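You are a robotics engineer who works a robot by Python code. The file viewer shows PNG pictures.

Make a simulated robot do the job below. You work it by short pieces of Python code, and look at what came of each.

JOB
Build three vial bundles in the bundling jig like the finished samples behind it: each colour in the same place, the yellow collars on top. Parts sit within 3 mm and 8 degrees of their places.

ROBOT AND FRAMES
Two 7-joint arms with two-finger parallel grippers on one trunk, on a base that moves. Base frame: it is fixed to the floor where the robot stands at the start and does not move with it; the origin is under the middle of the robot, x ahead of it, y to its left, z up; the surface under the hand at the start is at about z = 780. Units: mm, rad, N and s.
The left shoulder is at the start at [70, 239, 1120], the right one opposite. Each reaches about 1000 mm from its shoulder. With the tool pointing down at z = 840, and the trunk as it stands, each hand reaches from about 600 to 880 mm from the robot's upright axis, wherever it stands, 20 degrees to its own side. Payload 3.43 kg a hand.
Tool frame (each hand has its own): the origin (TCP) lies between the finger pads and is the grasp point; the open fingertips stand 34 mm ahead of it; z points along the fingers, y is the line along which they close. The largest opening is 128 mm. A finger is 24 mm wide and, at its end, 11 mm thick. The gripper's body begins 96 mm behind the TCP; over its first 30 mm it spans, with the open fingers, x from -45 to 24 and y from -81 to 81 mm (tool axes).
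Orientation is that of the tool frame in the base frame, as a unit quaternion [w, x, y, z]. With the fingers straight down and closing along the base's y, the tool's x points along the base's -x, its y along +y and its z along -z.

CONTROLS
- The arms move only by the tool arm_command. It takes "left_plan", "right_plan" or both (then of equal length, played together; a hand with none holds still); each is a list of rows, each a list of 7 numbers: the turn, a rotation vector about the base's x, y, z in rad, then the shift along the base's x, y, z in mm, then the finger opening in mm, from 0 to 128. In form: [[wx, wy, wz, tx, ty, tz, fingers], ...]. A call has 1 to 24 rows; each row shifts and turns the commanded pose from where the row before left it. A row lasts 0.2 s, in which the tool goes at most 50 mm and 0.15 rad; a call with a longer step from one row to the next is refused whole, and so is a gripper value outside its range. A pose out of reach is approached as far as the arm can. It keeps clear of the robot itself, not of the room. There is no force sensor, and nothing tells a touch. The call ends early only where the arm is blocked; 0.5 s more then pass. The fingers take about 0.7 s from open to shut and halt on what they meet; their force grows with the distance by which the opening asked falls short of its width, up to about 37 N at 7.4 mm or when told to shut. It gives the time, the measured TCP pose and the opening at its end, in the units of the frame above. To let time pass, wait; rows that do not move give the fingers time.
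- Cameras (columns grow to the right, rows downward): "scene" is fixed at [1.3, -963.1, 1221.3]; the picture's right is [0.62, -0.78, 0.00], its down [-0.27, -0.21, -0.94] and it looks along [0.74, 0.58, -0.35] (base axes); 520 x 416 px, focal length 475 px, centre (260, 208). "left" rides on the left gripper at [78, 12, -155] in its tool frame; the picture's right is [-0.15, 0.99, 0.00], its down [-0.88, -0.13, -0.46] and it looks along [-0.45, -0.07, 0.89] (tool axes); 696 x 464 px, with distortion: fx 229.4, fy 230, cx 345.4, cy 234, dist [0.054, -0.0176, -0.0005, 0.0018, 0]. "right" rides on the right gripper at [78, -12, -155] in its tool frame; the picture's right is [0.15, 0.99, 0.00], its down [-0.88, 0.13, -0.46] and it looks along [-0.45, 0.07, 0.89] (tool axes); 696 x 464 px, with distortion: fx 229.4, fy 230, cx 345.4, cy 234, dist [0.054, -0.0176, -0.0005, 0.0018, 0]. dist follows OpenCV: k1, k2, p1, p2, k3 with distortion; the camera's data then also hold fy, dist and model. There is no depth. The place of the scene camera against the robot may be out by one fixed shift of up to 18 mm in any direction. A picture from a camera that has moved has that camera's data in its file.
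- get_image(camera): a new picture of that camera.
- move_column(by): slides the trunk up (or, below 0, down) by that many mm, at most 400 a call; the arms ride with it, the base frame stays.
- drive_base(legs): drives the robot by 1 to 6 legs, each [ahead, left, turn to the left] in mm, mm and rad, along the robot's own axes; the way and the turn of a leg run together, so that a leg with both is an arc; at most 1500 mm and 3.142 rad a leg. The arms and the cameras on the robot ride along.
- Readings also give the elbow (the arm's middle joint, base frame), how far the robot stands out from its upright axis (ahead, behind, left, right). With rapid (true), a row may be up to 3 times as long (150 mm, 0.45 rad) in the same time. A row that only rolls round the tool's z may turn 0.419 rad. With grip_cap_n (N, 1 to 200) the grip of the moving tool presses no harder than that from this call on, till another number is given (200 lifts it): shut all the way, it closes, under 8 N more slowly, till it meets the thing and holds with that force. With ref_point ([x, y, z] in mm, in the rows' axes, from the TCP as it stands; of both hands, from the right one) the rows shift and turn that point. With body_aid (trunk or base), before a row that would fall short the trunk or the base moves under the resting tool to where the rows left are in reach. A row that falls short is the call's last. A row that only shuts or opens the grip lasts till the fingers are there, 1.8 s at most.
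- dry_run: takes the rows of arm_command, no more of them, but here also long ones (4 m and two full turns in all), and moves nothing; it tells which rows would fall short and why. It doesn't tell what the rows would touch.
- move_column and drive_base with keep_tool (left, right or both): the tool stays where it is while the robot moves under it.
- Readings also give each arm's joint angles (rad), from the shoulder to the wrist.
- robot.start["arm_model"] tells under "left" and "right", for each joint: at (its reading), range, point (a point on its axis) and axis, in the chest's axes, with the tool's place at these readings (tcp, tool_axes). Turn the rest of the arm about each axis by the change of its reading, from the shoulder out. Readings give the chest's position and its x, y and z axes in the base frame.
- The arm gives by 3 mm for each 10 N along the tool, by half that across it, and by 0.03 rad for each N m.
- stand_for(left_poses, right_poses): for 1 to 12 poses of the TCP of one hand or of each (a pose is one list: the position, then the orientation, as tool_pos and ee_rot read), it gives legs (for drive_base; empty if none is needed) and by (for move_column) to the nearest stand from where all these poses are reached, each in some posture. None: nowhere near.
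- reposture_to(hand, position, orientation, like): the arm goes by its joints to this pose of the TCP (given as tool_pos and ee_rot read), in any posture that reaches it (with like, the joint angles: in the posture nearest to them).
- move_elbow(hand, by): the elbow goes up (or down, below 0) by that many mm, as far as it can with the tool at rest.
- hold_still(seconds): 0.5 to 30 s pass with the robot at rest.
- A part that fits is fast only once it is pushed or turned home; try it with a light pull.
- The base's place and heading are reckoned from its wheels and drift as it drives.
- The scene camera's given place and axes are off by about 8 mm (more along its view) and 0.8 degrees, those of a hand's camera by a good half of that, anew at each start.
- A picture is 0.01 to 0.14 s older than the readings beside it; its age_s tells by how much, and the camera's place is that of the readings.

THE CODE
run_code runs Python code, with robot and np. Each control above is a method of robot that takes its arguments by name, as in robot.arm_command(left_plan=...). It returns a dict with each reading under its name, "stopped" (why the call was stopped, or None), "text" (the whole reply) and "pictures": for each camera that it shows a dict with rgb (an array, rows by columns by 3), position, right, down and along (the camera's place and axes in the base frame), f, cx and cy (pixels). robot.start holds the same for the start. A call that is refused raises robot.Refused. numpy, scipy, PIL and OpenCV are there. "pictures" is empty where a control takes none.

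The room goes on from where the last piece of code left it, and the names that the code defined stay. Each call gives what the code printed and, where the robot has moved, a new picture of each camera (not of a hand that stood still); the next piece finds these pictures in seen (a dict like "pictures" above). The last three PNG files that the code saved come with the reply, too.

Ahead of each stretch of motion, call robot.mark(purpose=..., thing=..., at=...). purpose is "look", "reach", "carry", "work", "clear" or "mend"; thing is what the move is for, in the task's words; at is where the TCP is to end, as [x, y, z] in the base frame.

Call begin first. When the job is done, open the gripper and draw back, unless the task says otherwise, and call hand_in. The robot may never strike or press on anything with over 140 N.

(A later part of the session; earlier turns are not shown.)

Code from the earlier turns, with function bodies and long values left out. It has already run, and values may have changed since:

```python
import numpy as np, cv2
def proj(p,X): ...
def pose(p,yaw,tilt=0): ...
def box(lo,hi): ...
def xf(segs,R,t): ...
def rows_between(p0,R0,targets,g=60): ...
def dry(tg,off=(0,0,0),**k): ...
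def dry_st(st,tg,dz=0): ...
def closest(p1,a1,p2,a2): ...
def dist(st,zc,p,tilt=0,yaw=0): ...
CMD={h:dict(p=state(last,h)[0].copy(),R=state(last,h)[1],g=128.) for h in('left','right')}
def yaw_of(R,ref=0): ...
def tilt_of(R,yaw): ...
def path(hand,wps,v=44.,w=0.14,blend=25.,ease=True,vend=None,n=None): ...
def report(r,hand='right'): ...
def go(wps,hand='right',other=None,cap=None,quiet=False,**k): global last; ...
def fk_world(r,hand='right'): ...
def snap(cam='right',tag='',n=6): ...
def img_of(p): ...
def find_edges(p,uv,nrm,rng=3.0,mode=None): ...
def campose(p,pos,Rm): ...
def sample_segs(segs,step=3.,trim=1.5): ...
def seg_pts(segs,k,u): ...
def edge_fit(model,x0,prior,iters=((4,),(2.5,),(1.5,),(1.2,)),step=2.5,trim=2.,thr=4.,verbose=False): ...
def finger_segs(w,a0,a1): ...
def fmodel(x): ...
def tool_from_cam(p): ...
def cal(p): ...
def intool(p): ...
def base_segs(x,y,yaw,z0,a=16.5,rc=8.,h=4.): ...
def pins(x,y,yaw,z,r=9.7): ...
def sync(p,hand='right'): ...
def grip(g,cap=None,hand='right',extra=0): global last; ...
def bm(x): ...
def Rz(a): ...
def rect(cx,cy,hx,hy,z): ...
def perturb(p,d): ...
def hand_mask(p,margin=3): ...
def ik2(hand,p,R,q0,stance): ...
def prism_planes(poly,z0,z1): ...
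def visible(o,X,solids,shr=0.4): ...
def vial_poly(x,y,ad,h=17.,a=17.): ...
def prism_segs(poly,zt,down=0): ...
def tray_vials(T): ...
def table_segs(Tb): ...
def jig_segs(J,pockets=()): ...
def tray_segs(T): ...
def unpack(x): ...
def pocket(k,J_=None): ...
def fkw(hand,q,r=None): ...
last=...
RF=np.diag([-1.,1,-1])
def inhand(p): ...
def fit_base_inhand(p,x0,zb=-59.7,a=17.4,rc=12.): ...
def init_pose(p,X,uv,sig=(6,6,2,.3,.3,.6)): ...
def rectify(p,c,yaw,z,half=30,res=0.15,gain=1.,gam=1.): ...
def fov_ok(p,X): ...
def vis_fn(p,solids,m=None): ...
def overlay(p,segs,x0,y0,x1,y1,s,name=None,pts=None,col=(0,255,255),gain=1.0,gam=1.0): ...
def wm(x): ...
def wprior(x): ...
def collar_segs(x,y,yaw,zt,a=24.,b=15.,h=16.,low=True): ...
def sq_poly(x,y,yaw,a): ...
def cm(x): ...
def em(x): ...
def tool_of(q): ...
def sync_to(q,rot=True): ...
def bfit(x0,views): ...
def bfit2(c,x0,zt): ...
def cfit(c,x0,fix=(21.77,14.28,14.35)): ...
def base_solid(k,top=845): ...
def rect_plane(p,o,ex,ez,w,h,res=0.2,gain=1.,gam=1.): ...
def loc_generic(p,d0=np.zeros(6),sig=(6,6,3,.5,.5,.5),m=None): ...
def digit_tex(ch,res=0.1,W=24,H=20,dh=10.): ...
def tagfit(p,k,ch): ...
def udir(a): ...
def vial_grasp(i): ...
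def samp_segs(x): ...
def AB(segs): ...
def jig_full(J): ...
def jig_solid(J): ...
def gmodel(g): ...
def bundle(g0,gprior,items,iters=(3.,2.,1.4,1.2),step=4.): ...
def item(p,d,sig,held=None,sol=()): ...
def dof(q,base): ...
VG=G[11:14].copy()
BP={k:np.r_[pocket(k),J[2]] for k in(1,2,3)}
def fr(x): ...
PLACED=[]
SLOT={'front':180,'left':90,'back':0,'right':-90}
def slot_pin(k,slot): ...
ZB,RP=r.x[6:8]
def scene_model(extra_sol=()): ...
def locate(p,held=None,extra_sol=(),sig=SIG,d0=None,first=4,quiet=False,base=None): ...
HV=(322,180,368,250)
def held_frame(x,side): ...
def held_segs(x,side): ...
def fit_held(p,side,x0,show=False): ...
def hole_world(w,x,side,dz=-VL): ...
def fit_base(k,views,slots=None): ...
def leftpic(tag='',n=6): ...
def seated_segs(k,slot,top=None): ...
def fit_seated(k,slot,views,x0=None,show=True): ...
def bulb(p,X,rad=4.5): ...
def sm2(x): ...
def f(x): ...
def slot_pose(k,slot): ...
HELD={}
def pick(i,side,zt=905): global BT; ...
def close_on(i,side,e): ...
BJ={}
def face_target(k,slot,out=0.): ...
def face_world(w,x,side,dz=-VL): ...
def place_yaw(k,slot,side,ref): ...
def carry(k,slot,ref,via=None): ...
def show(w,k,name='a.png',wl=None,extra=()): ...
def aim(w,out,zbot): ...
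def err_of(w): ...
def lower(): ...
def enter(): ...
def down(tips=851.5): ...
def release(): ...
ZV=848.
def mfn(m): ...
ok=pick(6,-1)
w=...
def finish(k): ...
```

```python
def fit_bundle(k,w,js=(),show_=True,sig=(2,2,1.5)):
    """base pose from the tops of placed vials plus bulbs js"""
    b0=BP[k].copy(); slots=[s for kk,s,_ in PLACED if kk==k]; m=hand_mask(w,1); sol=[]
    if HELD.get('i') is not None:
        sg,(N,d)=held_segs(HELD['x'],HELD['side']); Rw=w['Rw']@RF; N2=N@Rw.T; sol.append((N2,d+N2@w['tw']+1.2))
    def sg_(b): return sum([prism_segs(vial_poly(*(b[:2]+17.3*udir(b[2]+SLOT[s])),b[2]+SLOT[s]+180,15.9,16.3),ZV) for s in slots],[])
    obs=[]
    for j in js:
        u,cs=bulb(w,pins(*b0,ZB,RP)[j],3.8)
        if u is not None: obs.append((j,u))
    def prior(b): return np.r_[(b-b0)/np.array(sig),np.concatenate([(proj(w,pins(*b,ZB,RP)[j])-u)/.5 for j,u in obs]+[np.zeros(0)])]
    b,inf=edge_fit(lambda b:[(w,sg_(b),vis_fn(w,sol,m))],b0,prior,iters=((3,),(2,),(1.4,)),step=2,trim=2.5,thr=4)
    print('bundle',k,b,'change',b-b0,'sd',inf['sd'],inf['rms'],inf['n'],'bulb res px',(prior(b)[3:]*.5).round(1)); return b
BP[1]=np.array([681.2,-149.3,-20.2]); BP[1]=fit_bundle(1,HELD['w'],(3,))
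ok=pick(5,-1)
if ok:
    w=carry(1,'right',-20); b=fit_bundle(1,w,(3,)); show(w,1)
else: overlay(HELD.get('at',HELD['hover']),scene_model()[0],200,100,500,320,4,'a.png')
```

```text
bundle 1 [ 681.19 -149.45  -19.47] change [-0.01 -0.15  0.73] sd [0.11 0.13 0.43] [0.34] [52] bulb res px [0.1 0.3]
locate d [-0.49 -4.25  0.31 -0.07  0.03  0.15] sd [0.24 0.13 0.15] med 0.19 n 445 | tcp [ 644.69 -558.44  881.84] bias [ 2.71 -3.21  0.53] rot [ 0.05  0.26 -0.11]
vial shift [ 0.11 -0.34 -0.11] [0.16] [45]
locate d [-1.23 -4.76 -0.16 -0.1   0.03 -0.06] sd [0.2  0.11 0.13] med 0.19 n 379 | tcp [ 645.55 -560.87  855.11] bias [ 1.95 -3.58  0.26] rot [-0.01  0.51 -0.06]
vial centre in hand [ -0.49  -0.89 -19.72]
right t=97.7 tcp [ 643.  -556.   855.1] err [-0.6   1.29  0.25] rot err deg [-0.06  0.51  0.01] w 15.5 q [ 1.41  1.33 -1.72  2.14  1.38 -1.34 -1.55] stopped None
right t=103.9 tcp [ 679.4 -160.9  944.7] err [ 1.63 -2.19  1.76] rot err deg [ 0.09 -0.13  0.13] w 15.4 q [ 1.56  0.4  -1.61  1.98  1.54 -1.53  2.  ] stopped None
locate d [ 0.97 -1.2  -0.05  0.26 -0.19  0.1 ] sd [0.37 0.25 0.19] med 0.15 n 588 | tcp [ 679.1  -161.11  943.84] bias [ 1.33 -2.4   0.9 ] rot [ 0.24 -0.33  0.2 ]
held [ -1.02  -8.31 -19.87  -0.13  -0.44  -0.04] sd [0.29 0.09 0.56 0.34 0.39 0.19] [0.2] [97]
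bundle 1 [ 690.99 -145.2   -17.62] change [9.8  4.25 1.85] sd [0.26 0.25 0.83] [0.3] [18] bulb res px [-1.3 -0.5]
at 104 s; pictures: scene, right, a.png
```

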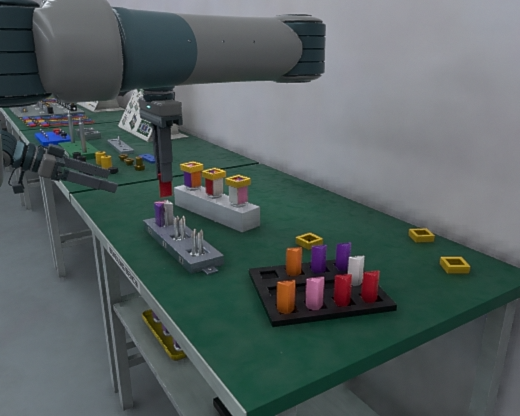

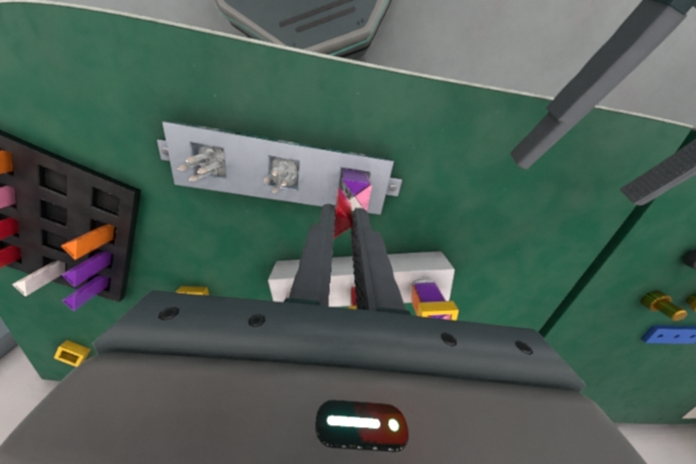

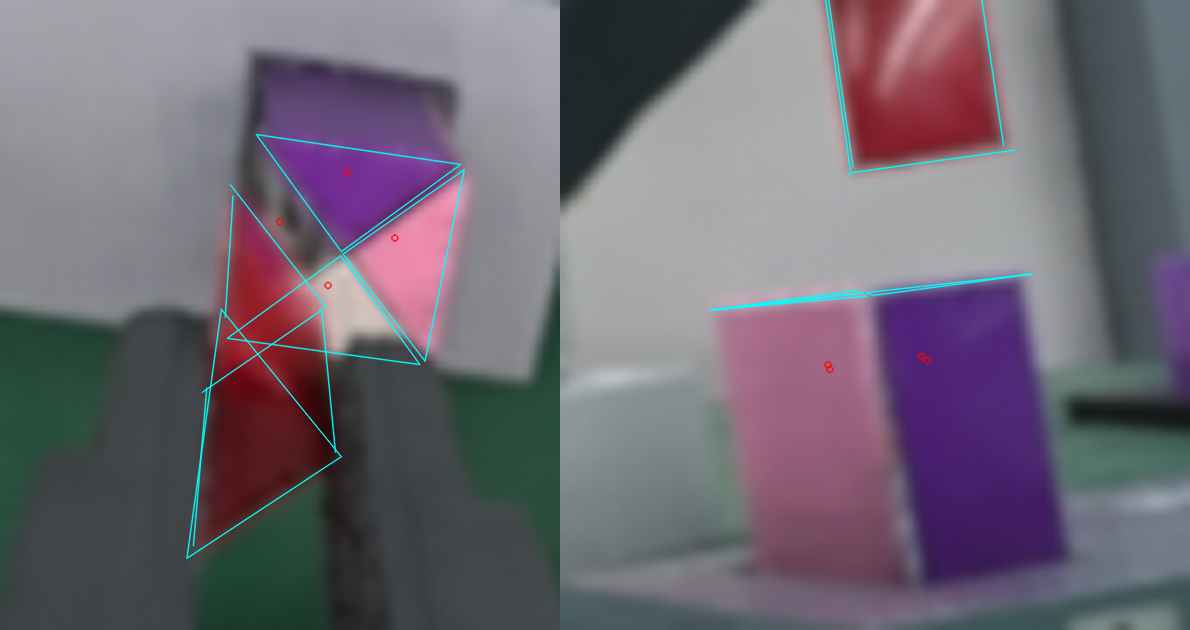

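```python
b=fit_bundle(1,w,())
if np.abs(b-BP[1]).max()<1.8:
    BP[1]=b
    def down_(t=852.): return down(t)
    down.__defaults__=(852.,)
    finish(1)
```

```text
bundle 1 [ 681.55 -148.81  -18.19] change [0.35 0.64 1.28] sd [0.15 0.12 0.53] [0.27] [61] bulb res px []
  bottom out/along [3.05 1.01] z 869.4 | top out/along [3.31 0.36] | yaw err -1.2 | fingertips z 909.8
locate d [ 0.32  0.51  0.33  0.17 -0.06 -0.11] sd [0.36 0.25 0.19] med 0.16 n 529 | tcp [ 678.85 -158.95  927.68] bias [ 1.86 -1.07  1.66] rot [-0.01 -0.18 -0.07]
  bottom out/along [1.45 0.11] z 853.3 | top out/along [ 1.45 -0.47] | yaw err -0.5 | fingertips z 893.7
locate d [ 0.38  0.85  0.32  0.05 -0.11  0.09] sd [0.34 0.26 0.18] med 0.15 n 446 | tcp [ 677.5  -156.73  907.4 ] bias [ 0.17 -0.26 -0.32] rot [-0.02 -0.13  0.13]
held [ -0.44  -8.58 -19.8    1.15  -2.2   -0.51] sd [0.27 0.11 0.57 0.42 0.37 0.24] [0.49] [86]
  bottom out/along [-0.21 -1.9 ] z 833.0 | top out/along [-0.22 -2.43] | yaw err -0.3 | fingertips z 873.4
CHECK enter [ 0.58 -0.27  0.08  1.28 -1.76 -0.47]
at 106 s; pictures: scene, right, a.png
```

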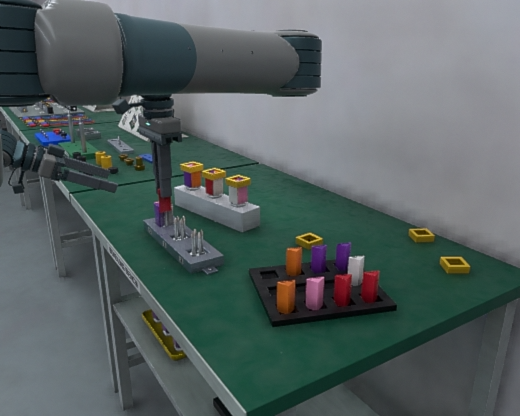

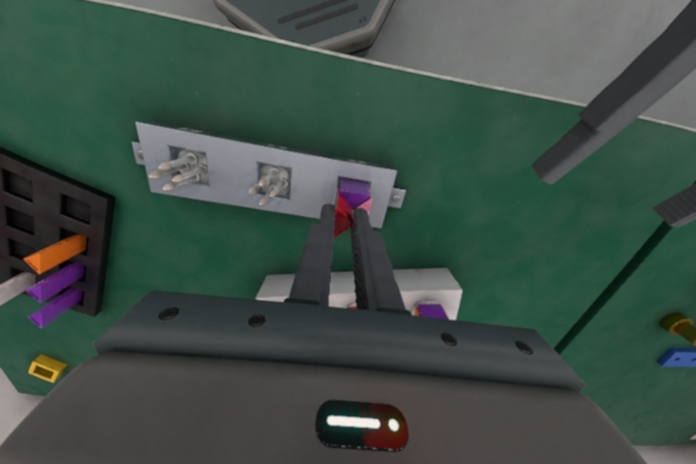

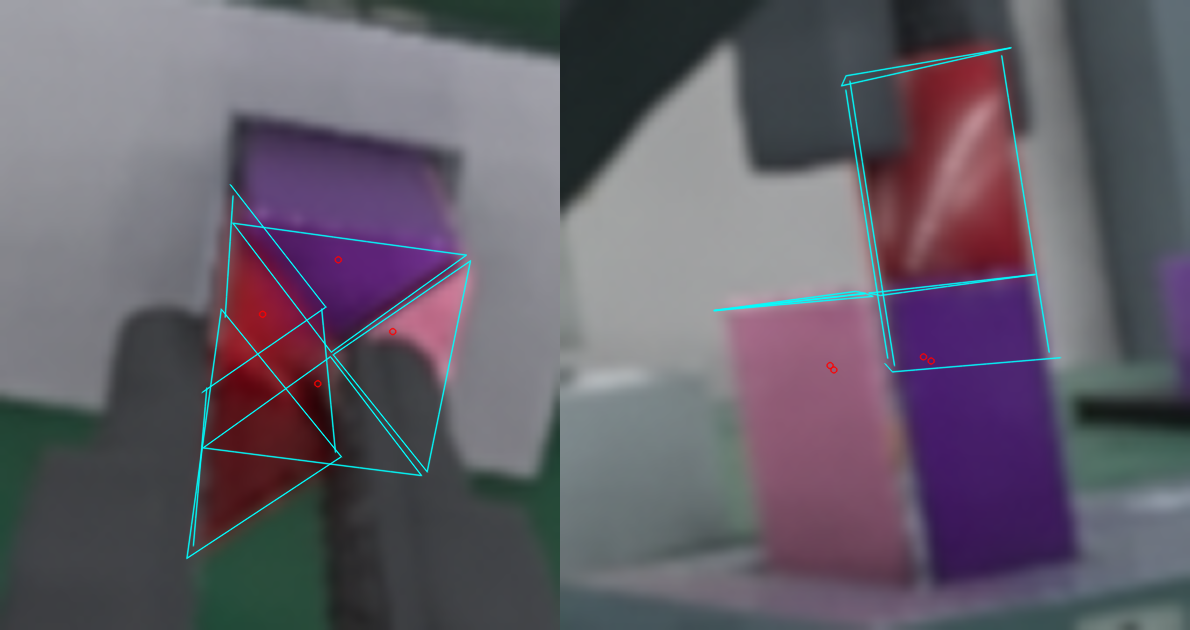

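```python
def fit_held(p,side,x0,show=False,w=None):
    q=inhand(p); m=hand_mask(p,0); wd=p['w']; x0=np.array(x0,float); occ=[]
    if w is not None:   # placed vials hide parts of the held one
        Rw=w['Rw']@RF
        for kk,sl,_ in PLACED:
            if kk==HELD['k']:
                N,d=prism_planes(vial_poly(*slot_pose(kk,sl),VG[1],VG[2]),790,ZV); occ.append((N@Rw,d+2.2-N@w['tw']))
    fing=[prism_planes([(-12,s*wd/2),(12,s*wd/2),(12,s*(wd/2+11)),(-12,s*(wd/2+11))],-34,90) for s in(-1,1)]
    def f(x):
        sg,so=held_segs(x,side); o=q['position']; fm=mfn(m)
        return [(q,sg,lambda uv,X:(fm(uv,X)|(X[:,2]>-30))&visible(o,X,[so]+fing+occ,0.9))]
    x,inf=edge_fit(f,x0,lambda x:(x-x0)/np.array([1.5,.4,.6,.7,.8,.4]),iters=((2,),(1.4,),(1.2,)),step=1.5,trim=2.5,thr=3)
    if show: print('held',x,inf['rms'],inf['n'])
    return x
def enter():
    w=HELD['w']; y=HELD['ypl']
    go([(aim(w,2.0,847.5),y,0,0),(aim(w,0.6,844),y,0,0),(aim(w,0.4,835.),y,0,0)],v=4.5,blend=1.5,quiet=True)
    p=snap('right','enter'); w2=locate(p,HV,d0=w['d']); x2=fit_held(p,HELD['side'],HELD['x'],True,w2); HELD['w']=w2
    e,z,dy=err_of(w2); dx=x2-HELD['x']
    ok=z<837.3 and abs(dx[0])<1.3 and abs(dx[4])<2 and abs(dx[2])<1.0 and not last['stopped']
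    if not ok: print('CHECK enter',dx)
    return ok
def down(tips=852.):
    w=HELD['w']; y=HELD['ypl']; f=face_world(w,HELD['x'],HELD['side']); zb=f[2]-(w['tw'][2]-34-tips)
    a=aim(w,0.3,zb); c=CMD['right']['p']; a[:2]=c[:2]+0.7*(a[:2]-c[:2])
    go([((a[0],a[1],c[2]-8),y,0,0),(a,y,0,0)],v=9,blend=3,quiet=True)
    p=snap('right','down'); w2=locate(p,HV,d0=w['d']); x2=fit_held(p,HELD['side'],HELD['x'],True,w2); HELD['w']=w2
    e,z,dy=err_of(w2); dx=x2-HELD['x']
    ok=z<zb+2.5 and abs(dx[0])<1.5 and abs(dx[4])<2.5 and not last['stopped']
    if not ok: print('CHECK down',dx)
    return ok
if down():
    show(HELD['w'],1,'b.png'); w=release(); show(w,1,'c.png')
else: show(HELD['w'],1,'b.png')
```

```text
locate d [ 0.01 -0.31 -0.21  0.   -0.08  0.1 ] sd [0.31 0.25 0.17] med 0.16 n 414 | tcp [ 678.76 -157.85  886.68] bias [ 0.29 -0.63  0.36] rot [ 0.   -0.14  0.13]
held [ -1.32  -7.99 -19.83  -0.29  -0.82  -0.01] [0.38] [49]
  bottom out/along [ 0.44 -0.34] z 812.3 | top out/along [ 0.44 -0.88] | yaw err -0.3 | fingertips z 852.7
right t=107.7 tcp [ 680.1 -157.7  886.6] err [ 1.62 -0.48  0.28] rot err deg [ 0.    0.   -0.03] w 25.3 q [ 1.48  0.39 -1.66  1.96  1.44 -1.49  1.98] stopped None
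at 108 s; pictures: scene, right, b.png, c.png
```

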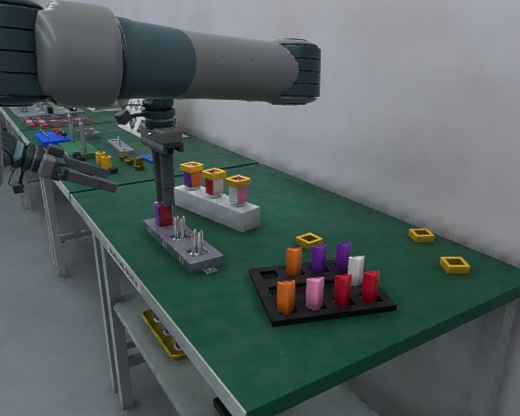

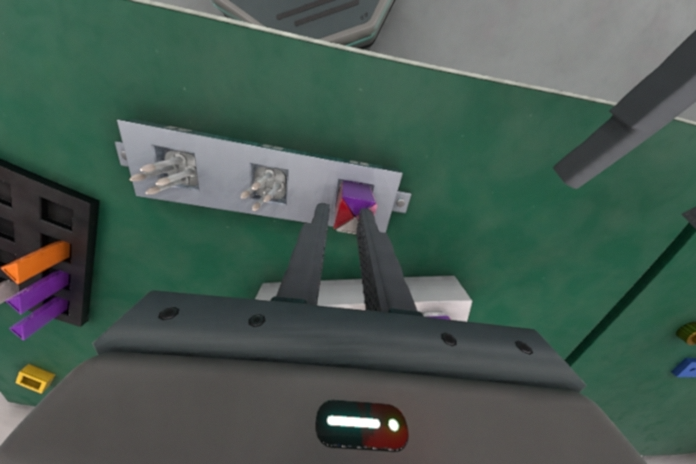

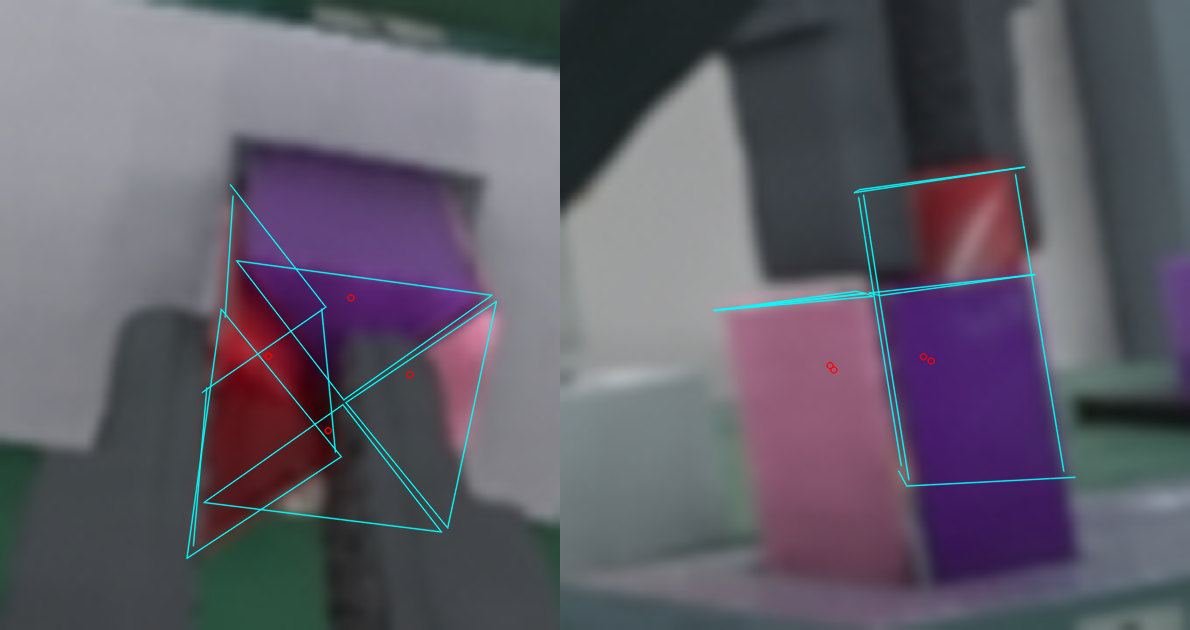

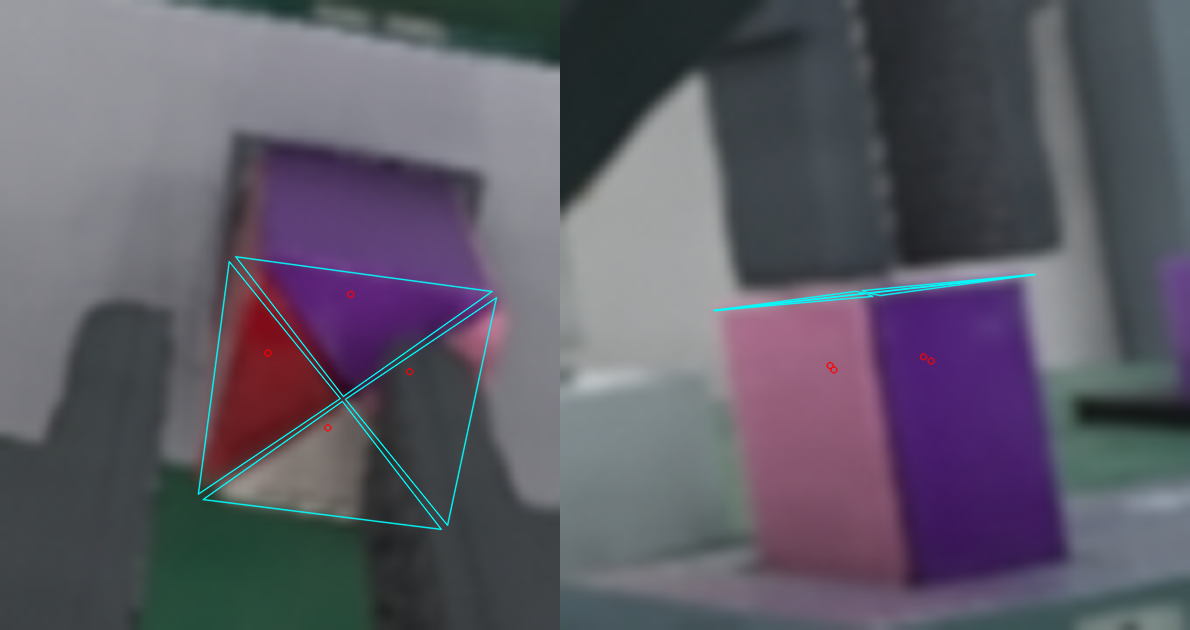

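```python
def auto(i,side,k,slot,ref,js=(),via=None):
    if not pick(i,side):
        overlay(HELD.get('at',HELD['hover']),scene_model()[0],200,100,500,320,4,'a.png'); print('pick needs a look'); return False
    w=carry(k,slot,ref,via); n=sum(p[0]==k for p in PLACED)
    b=fit_base(k,[(w,js)]) if len(js)>=2 else fit_bundle(k,w,())
    show(w,k,'a.png')
    if np.abs(b-BP[k])[:2].max()>1.3 or abs(b[2]-BP[k][2])>2.5 or w['med']>0.3: print('base needs a look'); HELD['b']=b; return False
    BP[k]=b
    return finish(k)
BJ[2]=np.array([1.0,-1.0,0.]); BT=np.array([3.3,-3.,-0.5])
print(auto(7,1,2,'left',-20,(2,3)))
```

```text
locate d [ 3.14 -3.14 -0.82 -0.04 -0.12 -0.07] sd [0.34 0.34 0.2 ] med 0.19 n 303 | tcp [ 723.09 -624.17  880.27] bias [ 1.99 -3.55  0.38] rot [ 0.11 -0.22 -0.04]
vial shift [ 0.15 -0.1   0.1 ] [0.11] [43]
locate d [ 3.14 -2.36 -0.19 -0.05 -0.07 -0.1 ] sd [0.27 0.28 0.16] med 0.20 n 299 | tcp [ 725.54 -622.45  853.76] bias [ 2.98 -2.28 -1.25] rot [ 0.12 -0.02 -0.04]
vial centre in hand [  0.08  -1.65 -18.37]
right t=114.2 tcp [ 724.5 -620.3  853.4] err [ 1.94 -0.13 -1.6 ] rot err deg [0.23 0.28 0.1 ] w 15.7 q [ 1.44  1.28 -1.7   1.81  1.48 -1.33  1.32] stopped None
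right t=117.6 tcp [ 656.7 -219.8  942.9] err [ 2.67  2.04 -1.1 ] rot err deg [ 0.38  0.17 -0.12] w 15.6 q [ 1.55  0.54 -1.61  2.14  1.53 -1.53  2.01] stopped None
locate d [ 0.52 -0.07  0.56 -0.05 -0.01  0.03] sd [0.39 0.26 0.23] med 0.20 n 578 | tcp [ 656.57 -219.93  942.75] bias [ 2.54  1.9  -1.25] rot [ 0.33  0.1  -0.06]
held [ -0.07   7.79 -18.07  -0.47   0.39  -0.21] [0.15] [91]
base 2 [ 651.57 -234.11  -19.89] change [ 0.22  0.15 -0.2 ] res px [ 0.2 -0.4 -0.2  0.4] contrast [0.09, 0.13]
  bottom out/along [5.71 0.78] z 870.2 | top out/along [5.65 0.22] | yaw err -0.3 | fingertips z 908.7
locate d [ 0.79  1.62  0.91 -0.11 -0.04  0.04] sd [0.43 0.24 0.26] med 0.18 n 481 | tcp [ 656.72 -224.76  925.76] bias [ 3.04  0.36 -0.52] rot [ 0.2 -0.  -0.3]
  bottom out/along [ 1.11 -1.17] z 853.2 | top out/along [ 1.13 -1.61] | yaw err -0.3 | fingertips z 891.8
locate d [ 0.07 -1.31  0.91  0.02 -0.1   0.07] sd [0.41 0.31 0.27] med 0.18 n 369 | tcp [ 653.45 -226.41  907.36] bias [ 1.12 -1.02 -0.71] rot [ 0.32 -0.02 -0.26]
held [ -0.23   7.8  -17.81  -0.86  -0.12  -0.51] [0.28] [95]
  bottom out/along [-1.4   1.38] z 834.8 | top out/along [-1.49  0.92] | yaw err -0.3 | fingertips z 873.4
locate d [-1.16 -1.11  0.15 -0.01 -0.06  0.07] sd [0.38 0.28 0.26] med 0.15 n 322 | tcp [ 655.74 -226.34  886.31] bias [ 2.09 -1.74 -0.39] rot [ 0.27 -0.02 -0.25]
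held [ -0.03   7.77 -17.97  -0.52  -0.26  -0.32] [0.19] [92]
  bottom out/along [-0.62 -0.77] z 813.8 | top out/along [-0.67 -1.21] | yaw err -0.3 | fingertips z 852.3
right t=122.3 tcp [ 655.4 -225.9  885.8] err [ 1.75 -1.3  -0.91] rot err deg [0.25 0.07 0.08] w 25.5 q [ 1.48  0.56 -1.69  2.13  1.42 -1.47  1.99] stopped None
True
at 122 s; pictures: scene, right, a.png, b.png, c.png
```

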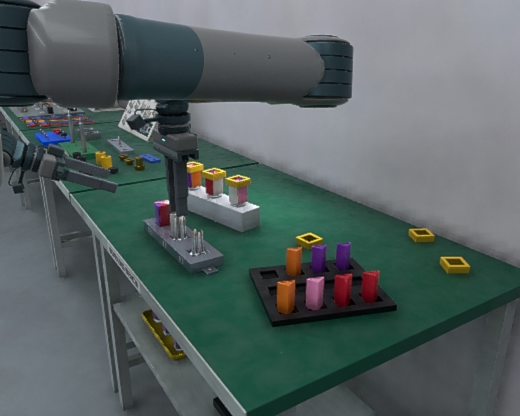

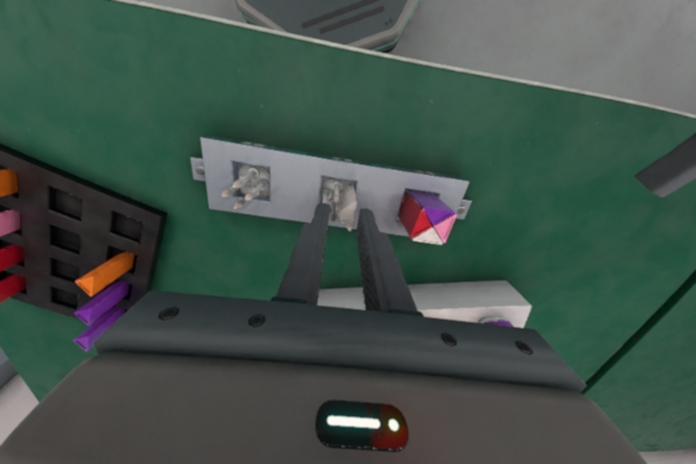

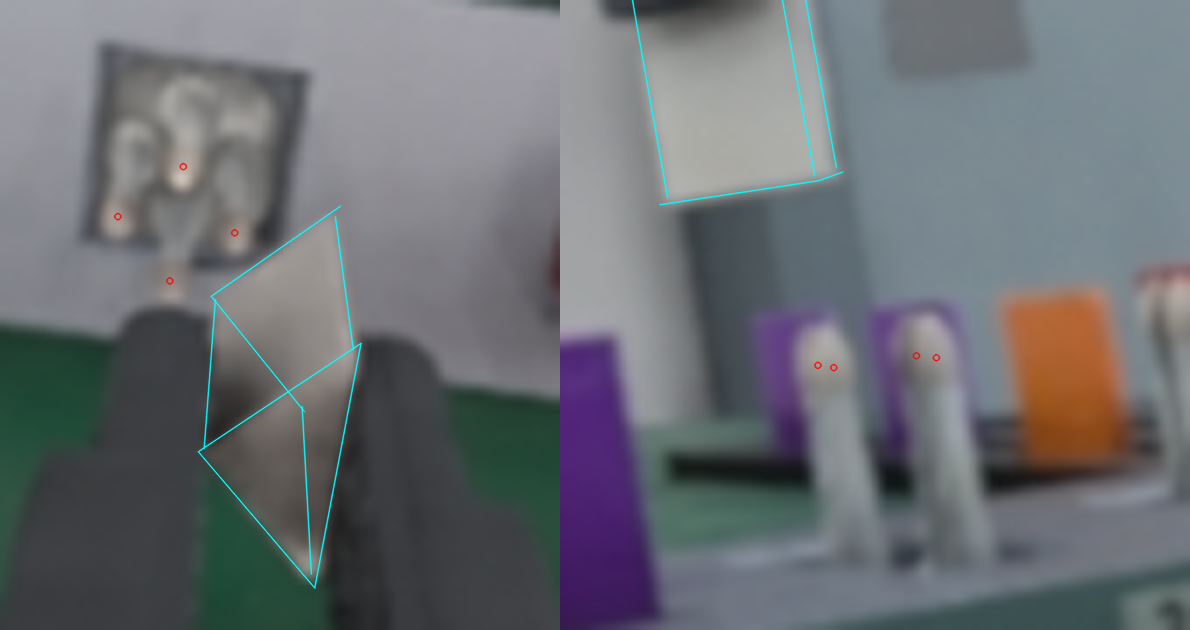

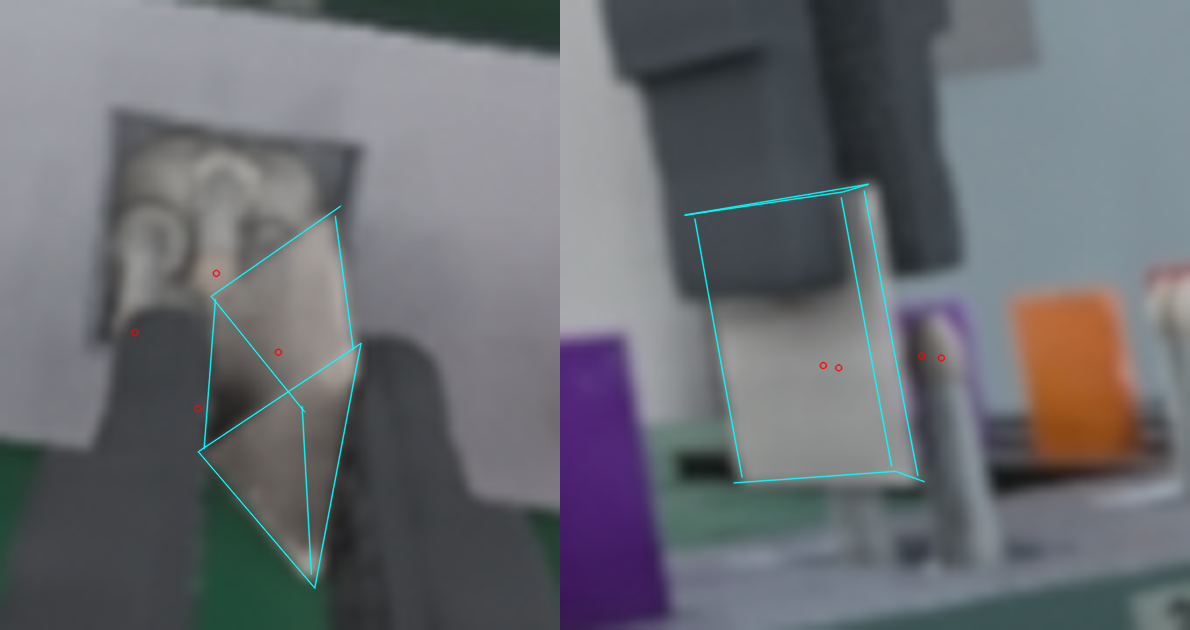

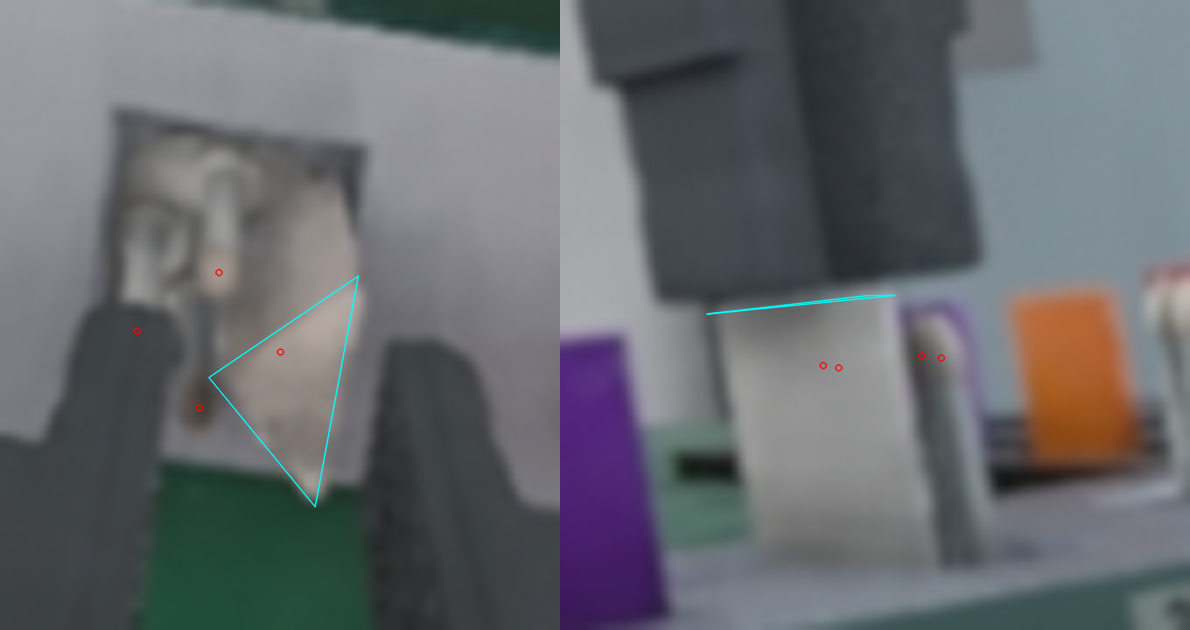

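```python
def damp(a,c,dead=0.6):
    d=np.array(a[:2])-c[:2]; n=np.linalg.norm(d); b=np.array(a,float); b[:2]=c[:2]+d*(1-min(dead/max(n,1e-6),0.35)); return b
def lower():
    w=HELD['w']; k=HELD['k']; e,z,dy=err_of(w)
    HELD['ypl']-=np.clip(dy,-3,3)*0.8; a=damp(aim(w,2.5,852.3),CMD['right']['p'])
    go([(a+[0,0,9],HELD['ypl'],0,0),(a,HELD['ypl'],0,0)],v=10,blend=3,quiet=True)
    p=snap('right','low %d %s'%(k,HELD['slot'])); w=locate(p,HV,d0=w['d']); HELD['w']=w; return err_of(w)
def enter():
    w=HELD['w']; y=HELD['ypl']; c=CMD['right']['p'].copy(); e,z,dy=err_of(w) if False else (None,None,None)
    a2=damp(aim(w,0.5,844),c,0.8); a1=np.r_[c[:2]+0.3*(a2[:2]-c[:2]),a2[2]+3.5]; a3=a2-[0,0,9]
    go([(a1,y,0,0),(a2,y,0,0),(a3,y,0,0)],v=4.5,blend=1.5,quiet=True)
    p=snap('right','enter'); w2=locate(p,HV,d0=w['d']); x2=fit_held(p,HELD['side'],HELD['x'],True,w2); HELD['w']=w2
    e,z,dy=err_of(w2); dx=x2-HELD['x']
    ok=z<837.3 and abs(dx[0])<1.3 and abs(dx[4])<2 and abs(dx[2])<1.0 and not last['stopped']
    if not ok: print('CHECK enter',dx)
    return ok
def down(tips=852.):
    w=HELD['w']; y=HELD['ypl']; f=face_world(w,HELD['x'],HELD['side']); zb=f[2]-(w['tw'][2]-34-tips)
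    a=aim(w,0.3,zb); c=CMD['right']['p']; a[:2]=c[:2]+0.55*(a[:2]-c[:2])
    go([((a[0],a[1],c[2]-8),y,0,0),(a,y,0,0)],v=9,blend=3,quiet=True)
    p=snap('right','down'); w2=locate(p,HV,d0=w['d']); x2=fit_held(p,HELD['side'],HELD['x'],True,w2); HELD['w']=w2
    e,z,dy=err_of(w2); dx=x2-HELD['x']
    ok=z<zb+2.5 and abs(dx[0])<1.5 and abs(dx[4])<2.5 and not last['stopped']
    if not ok: print('CHECK down',dx)
    return ok
BJ[2]=np.array([1.2,-0.5,0.])
if pick(9,1):
    w=carry(2,'front',70); b=fit_base(2,[(w,(0,2,3))]); b2=fit_bundle(2,w,()); show(w,2)
```

```text
locate d [ 1.36 -1.85 -1.03 -0.08 -0.2   0.01] sd [0.23 0.23 0.15] med 0.18 n 455 | tcp [ 683.66 -513.56  879.02] bias [ 1.28 -3.48  0.01] rot [-0.12 -0.22 -0.03]
vial shift [ 0.46 -0.17 -0.19] [0.11] [41]
locate d [ 1.59 -2.48 -1.35 -0.2  -0.1  -0.05] sd [0.19 0.21 0.13] med 0.18 n 381 | tcp [ 685.55 -511.54  856.06] bias [ 2.   -1.23  0.69] rot [-0.13 -0.1  -0.06]
vial centre in hand [  0.82  -2.18 -20.68]
right t=127.3 tcp [ 685.2 -509.   855.9] err [1.66 1.31 0.53] rot err deg [-0.07  0.15 -0.02] w 15.7 q [ 1.43  1.19 -1.7   2.07  1.4  -1.37  1.67] stopped None
right t=131.8 tcp [ 639.5 -230.5  943.6] err [ 0.79  0.08 -0.4 ] rot err deg [ 0.09  0.07 -0.06] w 15.6 q [ 1.56  0.57 -1.63  2.2   1.52 -1.52  0.48] stopped None
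locate d [-0.78 -0.63 -1.2  -0.11  0.04  0.09] sd [0.39 0.32 0.19] med 0.12 n 492 | tcp [ 639.23 -231.92  943.6 ] bias [ 0.52 -1.33 -0.4 ] rot [ 0.16 -0.01  0.05]
held [  0.4    8.11 -21.1   -0.16  -0.37  -0.08] [0.12] [92]
base 2 [ 651.67 -233.35  -19.76] change [0.09 0.76 0.13] res px [-0.  -0.  -0.4 -1.8  0.5  1.1] contrast [0.07, 0.37, 0.1]
bundle 2 [ 651.82 -235.23  -19.45] change [ 0.25 -1.12  0.44] sd [0.37 0.33 1.22] [0.18] [8] bulb res px []
at 132 s; pictures: scene, right, a.png
```

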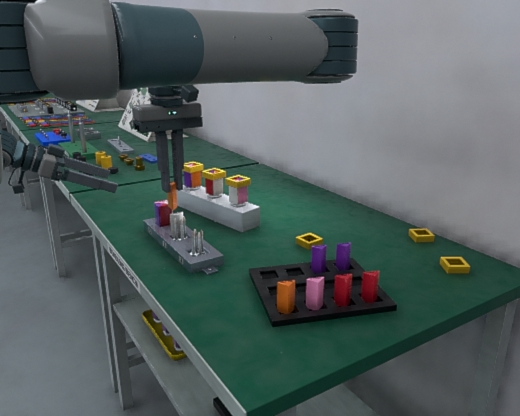

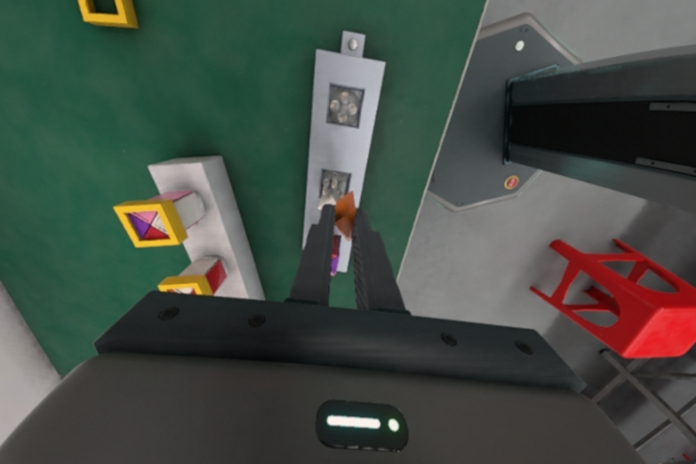

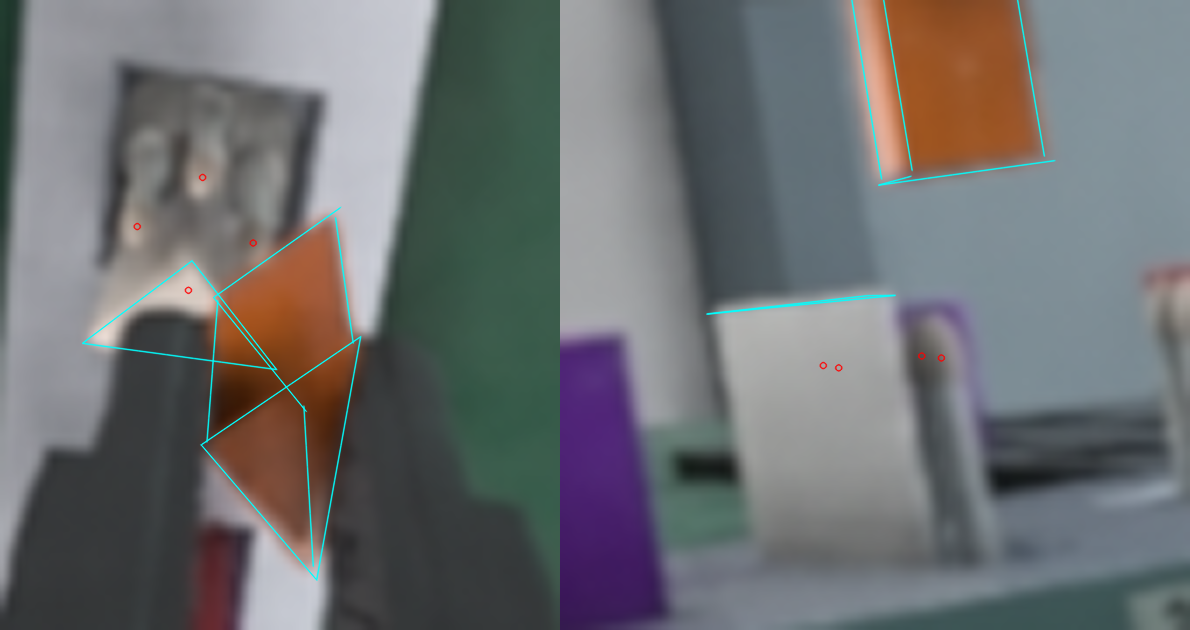

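```python
BT=np.array([2.8,-2.8,0.])
if finish(2):
    b=fit_bundle(2,HELD['w'],())
    if pick(3,-1):
        w=carry(2,'back',70); b2=fit_bundle(2,w,()); show(w,2)
```

```text
bottom out/along [3.15 1.23] z 868.0 | top out/along [3.19 1.72] | yaw err -0.1 | fingertips z 909.6
locate d [-0.92 -0.58  0.25 -0.02  0.02 -0.  ] sd [0.37 0.29 0.18] med 0.12 n 458 | tcp [ 639.78 -232.17  928.55] bias [ 0.4  -2.19  0.27] rot [ 0.16  0.01 -0.07]
  bottom out/along [2.57 1.28] z 853.0 | top out/along [2.59 1.77] | yaw err -0.1 | fingertips z 894.6
locate d [-1.16 -0.08  0.4  -0.09  0.03  0.17] sd [0.35 0.27 0.17] med 0.12 n 410 | tcp [ 642.58 -232.21  910.03] bias [ 1.6  -2.57 -0.28] rot [ 0.18 -0.02 -0.06]
held [  0.71   8.12 -21.48  -0.3   -0.38   0.01] [0.12] [91]
  bottom out/along [-0.1   0.32] z 834.4 | top out/along [-0.07  0.84] | yaw err -0.1 | fingertips z 876.0
locate d [-1.66  0.43 -0.85 -0.02  0.08  0.04] sd [0.3  0.24 0.16] med 0.13 n 374 | tcp [ 641.8  -231.87  886.03] bias [ 0.97 -2.48 -0.25] rot [ 0.15  0.06 -0.07]
held [  0.62   8.   -21.38  -0.27   0.37   0.11] [0.17] [86]
  bottom out/along [0.82 0.34] z 810.5 | top out/along [0.8  0.81] | yaw err -0.1 | fingertips z 852.0
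right t=135.7 tcp [ 641.5 -230.   886.4] err [ 0.67 -0.6   0.12] rot err deg [ 0.12  0.23 -0.15] w 25.7 q [ 1.47  0.56 -1.69  2.17  1.4  -1.48  0.47] stopped None
bundle 2 [ 651.26 -234.72  -20.83] change [-0.31 -0.6  -0.94] sd [0.1  0.18 0.56] [0.12] [40] bulb res px []
locate d [ 0.17 -4.02  0.66 -0.12  0.15  0.01] sd [0.32 0.14 0.26] med 0.14 n 306 | tcp [ 687.78 -672.89  880.54] bias [ 4.5  -4.94  1.15] rot [-0.23  0.02  0.17]
vial shift [ 0.16 -0.08  0.22] [0.09] [39]
locate d [-1.27 -4.38  0.43 -0.08  0.18 -0.01] sd [0.26 0.15 0.27] med 0.12 n 269 | tcp [ 685.61 -671.13  855.67] bias [ 3.85 -5.23  1.44] rot [-0.2   0.15  0.16]
vial centre in hand [ -0.33  -0.71 -20.28]
right t=141.8 tcp [ 682.4 -667.2  854.4] err [ 0.65 -1.3   0.16] rot err deg [-0.07  0.15  0.05] w 15.6 q [ 1.45  1.41 -1.73  1.86  1.47 -1.31 -1.94] stopped None
right t=146.3 tcp [ 666.8 -236.2  946.4] err [4.45 0.63 2.  ] rot err deg [0.38 0.26 0.1 ] w 15.6 q [ 1.61  0.58 -1.67  2.13  1.56 -1.49  0.39] stopped None
locate d [-2.43  0.85  0.52 -0.2  -0.    0.03] sd [0.39 0.32 0.15] med 0.12 n 506 | tcp [ 666.11 -237.28  945.81] bias [ 3.76 -0.44  1.41] rot [0.28 0.22 0.16]
held [ -0.48  -8.56 -20.15   1.77  -0.75   0.07] [0.21] [92]
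bundle 2 [ 651.33 -234.49  -20.03] change [-0.24 -0.38 -0.14] sd [0.13 0.21 0.65] [0.12] [39] bulb res px []
at 146 s; pictures: scene, right, b.png, c.png, a.png
```

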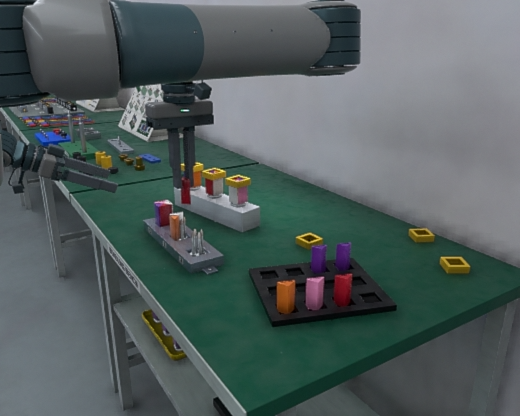

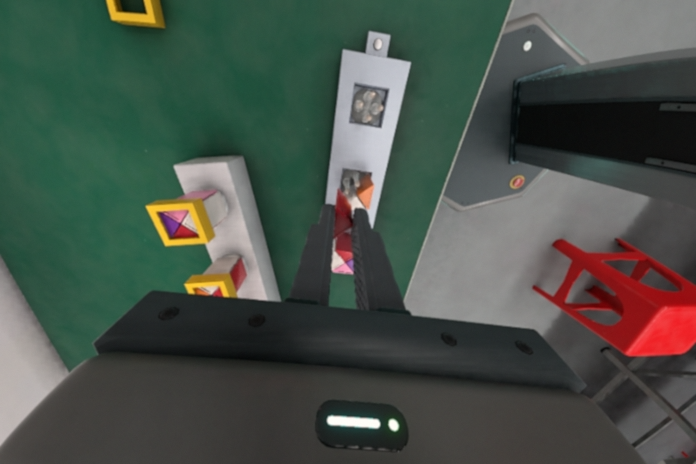

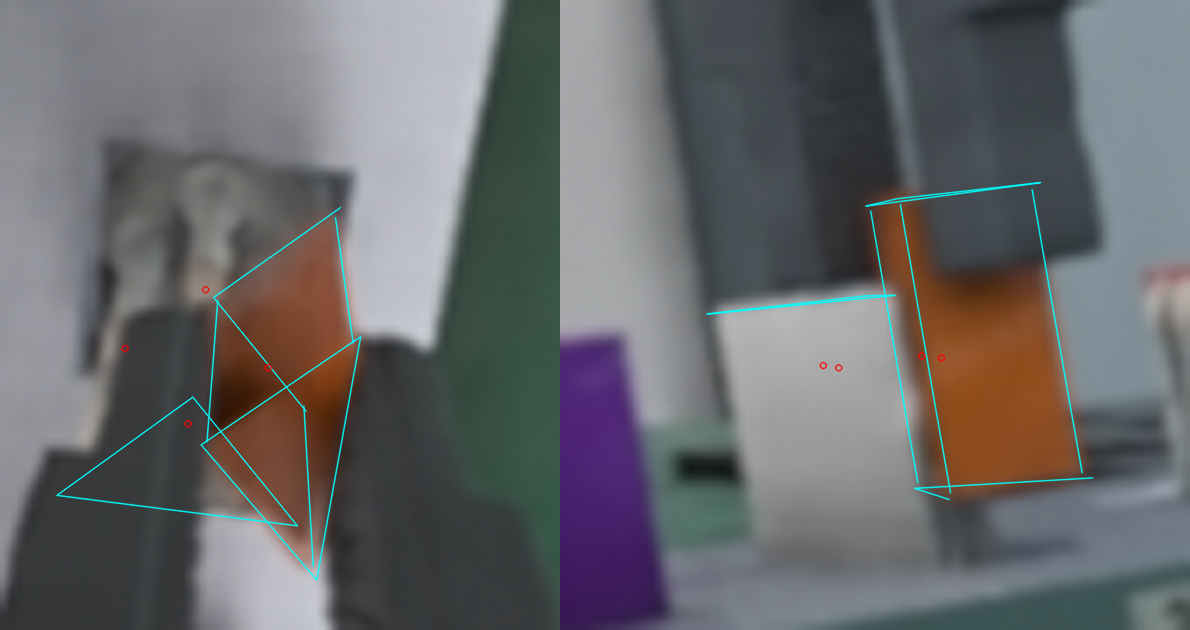

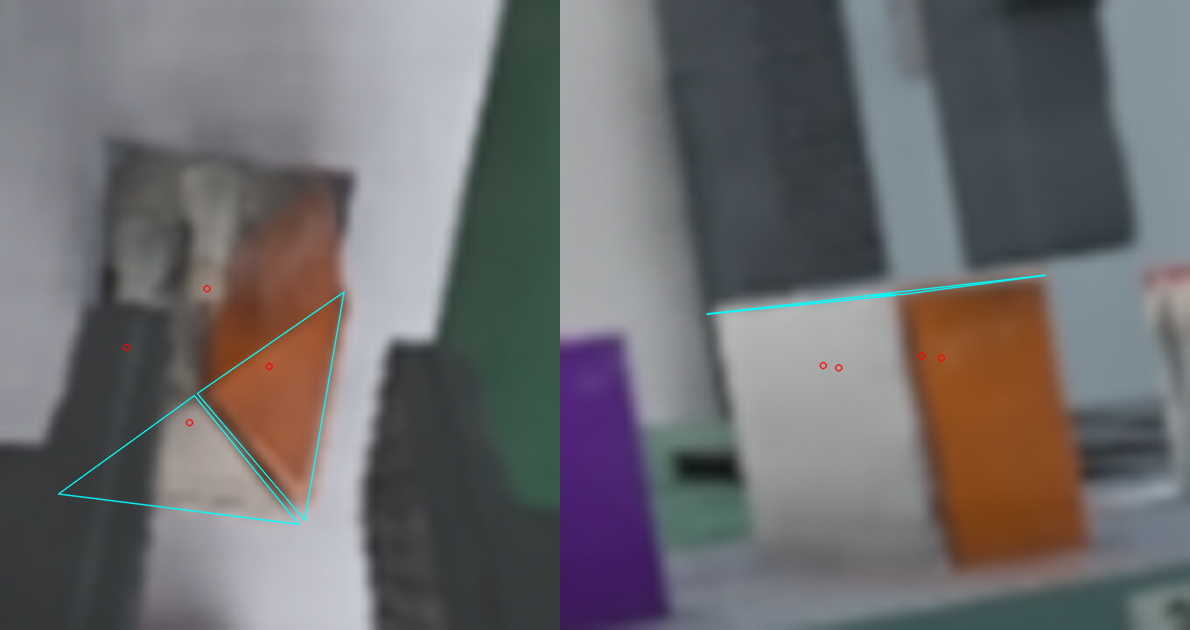

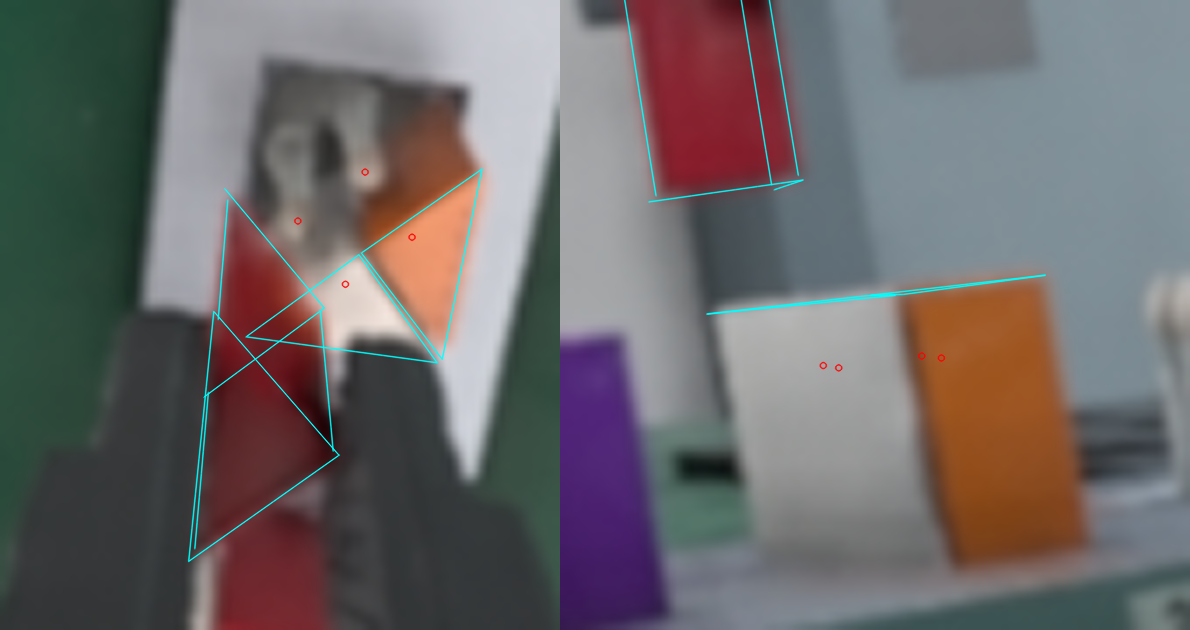

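```python
BP[2]=b2; HELD['x'][1]=-8.05; HELD['x'][3]=0.6
if finish(2):
    b=fit_bundle(2,HELD['w'],())
    if np.abs(b-BP[2])[:2].max()<2: BP[2]=b
    BJ[2]=np.array([2.0,-1.5,0.5]); BT=np.array([3.2,-3.8,0.5])
    if pick(11,-1):
        w=carry(2,'right',-20); b2=fit_bundle(2,w,()); show(w,2)
```

```text
bottom out/along [5.13 2.87] z 871.1 | top out/along [5.49 1.97] | yaw err 0.9 | fingertips z 911.8
locate d [-2.09  0.73  1.15 -0.03  0.05  0.08] sd [0.37 0.3  0.15] med 0.12 n 448 | tcp [ 660.91 -239.54  925.49] bias [ 1.48 -1.19 -0.08] rot [-0.19  0.01  0.34]
  bottom out/along [ 1.48 -1.59] z 850.9 | top out/along [ 1.5  -2.13] | yaw err 0.4 | fingertips z 891.5
locate d [-2.07 -0.13 -0.03 -0.05 -0.01  0.02] sd [0.35 0.27 0.14] med 0.11 n 412 | tcp [ 661.57 -238.47  908.37] bias [ 2.38 -1.31 -1.35] rot [-0.15  0.03  0.36]
held [ -0.62  -8.4  -19.99   0.89   0.38   0.05] [0.29] [100]
  bottom out/along [ 1.7  -0.32] z 833.7 | top out/along [ 1.74 -0.89] | yaw err 0.4 | fingertips z 874.4
locate d [-1.77 -0.54  0.09 -0.06  0.06 -0.02] sd [0.31 0.24 0.14] med 0.12 n 372 | tcp [ 660.25 -238.96  886.97] bias [ 1.73 -2.23 -0.37] rot [-0.15  0.06  0.38]
held [ -0.51  -8.03 -20.28   0.66  -0.35   0.24] [0.17] [103]
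  bottom out/along [ 0.59 -1.24] z 812.3 | top out/along [ 0.66 -1.8 ] | yaw err 0.4 | fingertips z 853.0
right t=150.1 tcp [ 660.2 -236.7  887. ] err [ 1.68  0.03 -0.35] rot err deg [-0.16  0.03 -0.33] w 25.8 q [ 1.51  0.58 -1.72  2.13  1.43 -1.44  0.43] stopped None
bundle 2 [ 650.51 -233.94  -18.98] change [-0.82  0.55  1.05] sd [0.11 0.15 0.47] [0.34] [42] bulb res px []
locate d [-0.64 -5.55 -1.37  0.04  0.09 -0.06] sd [0.41 0.2  0.29] med 0.20 n 384 | tcp [ 764.6  -574.97  878.69] bias [ 5.1  -1.71 -0.2 ] rot [-0.01  0.31  0.11]
vial shift [-0.61  0.03 -0.16] [0.17] [42]
locate d [-1.13 -5.   -0.58 -0.06  0.13 -0.06] sd [0.39 0.18 0.26] med 0.17 n 303 | tcp [ 761.09 -577.12  854.73] bias [ 4.12 -1.81 -0.86] rot [-0.04  0.46  0.14]
vial centre in hand [ -0.8   -0.81 -19.33]
right t=156.3 tcp [ 758.3 -574.6  857.1] err [1.32 0.71 1.51] rot err deg [0.22 0.28 0.08] w 15.7 q [ 1.5   1.15 -1.76  1.76  1.49 -1.32 -1.76] stopped None
right t=162.4 tcp [ 649.1 -243.8  943.9] err [4.02 0.15 0.4 ] rot err deg [ 0.23 -0.04  0.34] w 15.7 q [ 1.66  0.6  -1.72  2.19  1.57 -1.45  1.99] stopped None
locate d [ 1.48  0.63 -0.44  0.08 -0.02  0.06] sd [0.41 0.29 0.25] med 0.15 n 508 | tcp [ 648.2  -244.84  944.83] bias [ 3.12 -0.88  1.33] rot [ 0.15 -0.08  0.36]
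held [ -1.13  -7.93 -19.55   1.91  -0.48  -0.03] [0.21] [114]
bundle 2 [ 651.67 -233.45  -19.68] change [ 1.16  0.49 -0.69] sd [0.12 0.14 0.55] [0.33] [59] bulb res px []
at 162 s; pictures: scene, right, b.png, c.png, a.png
```

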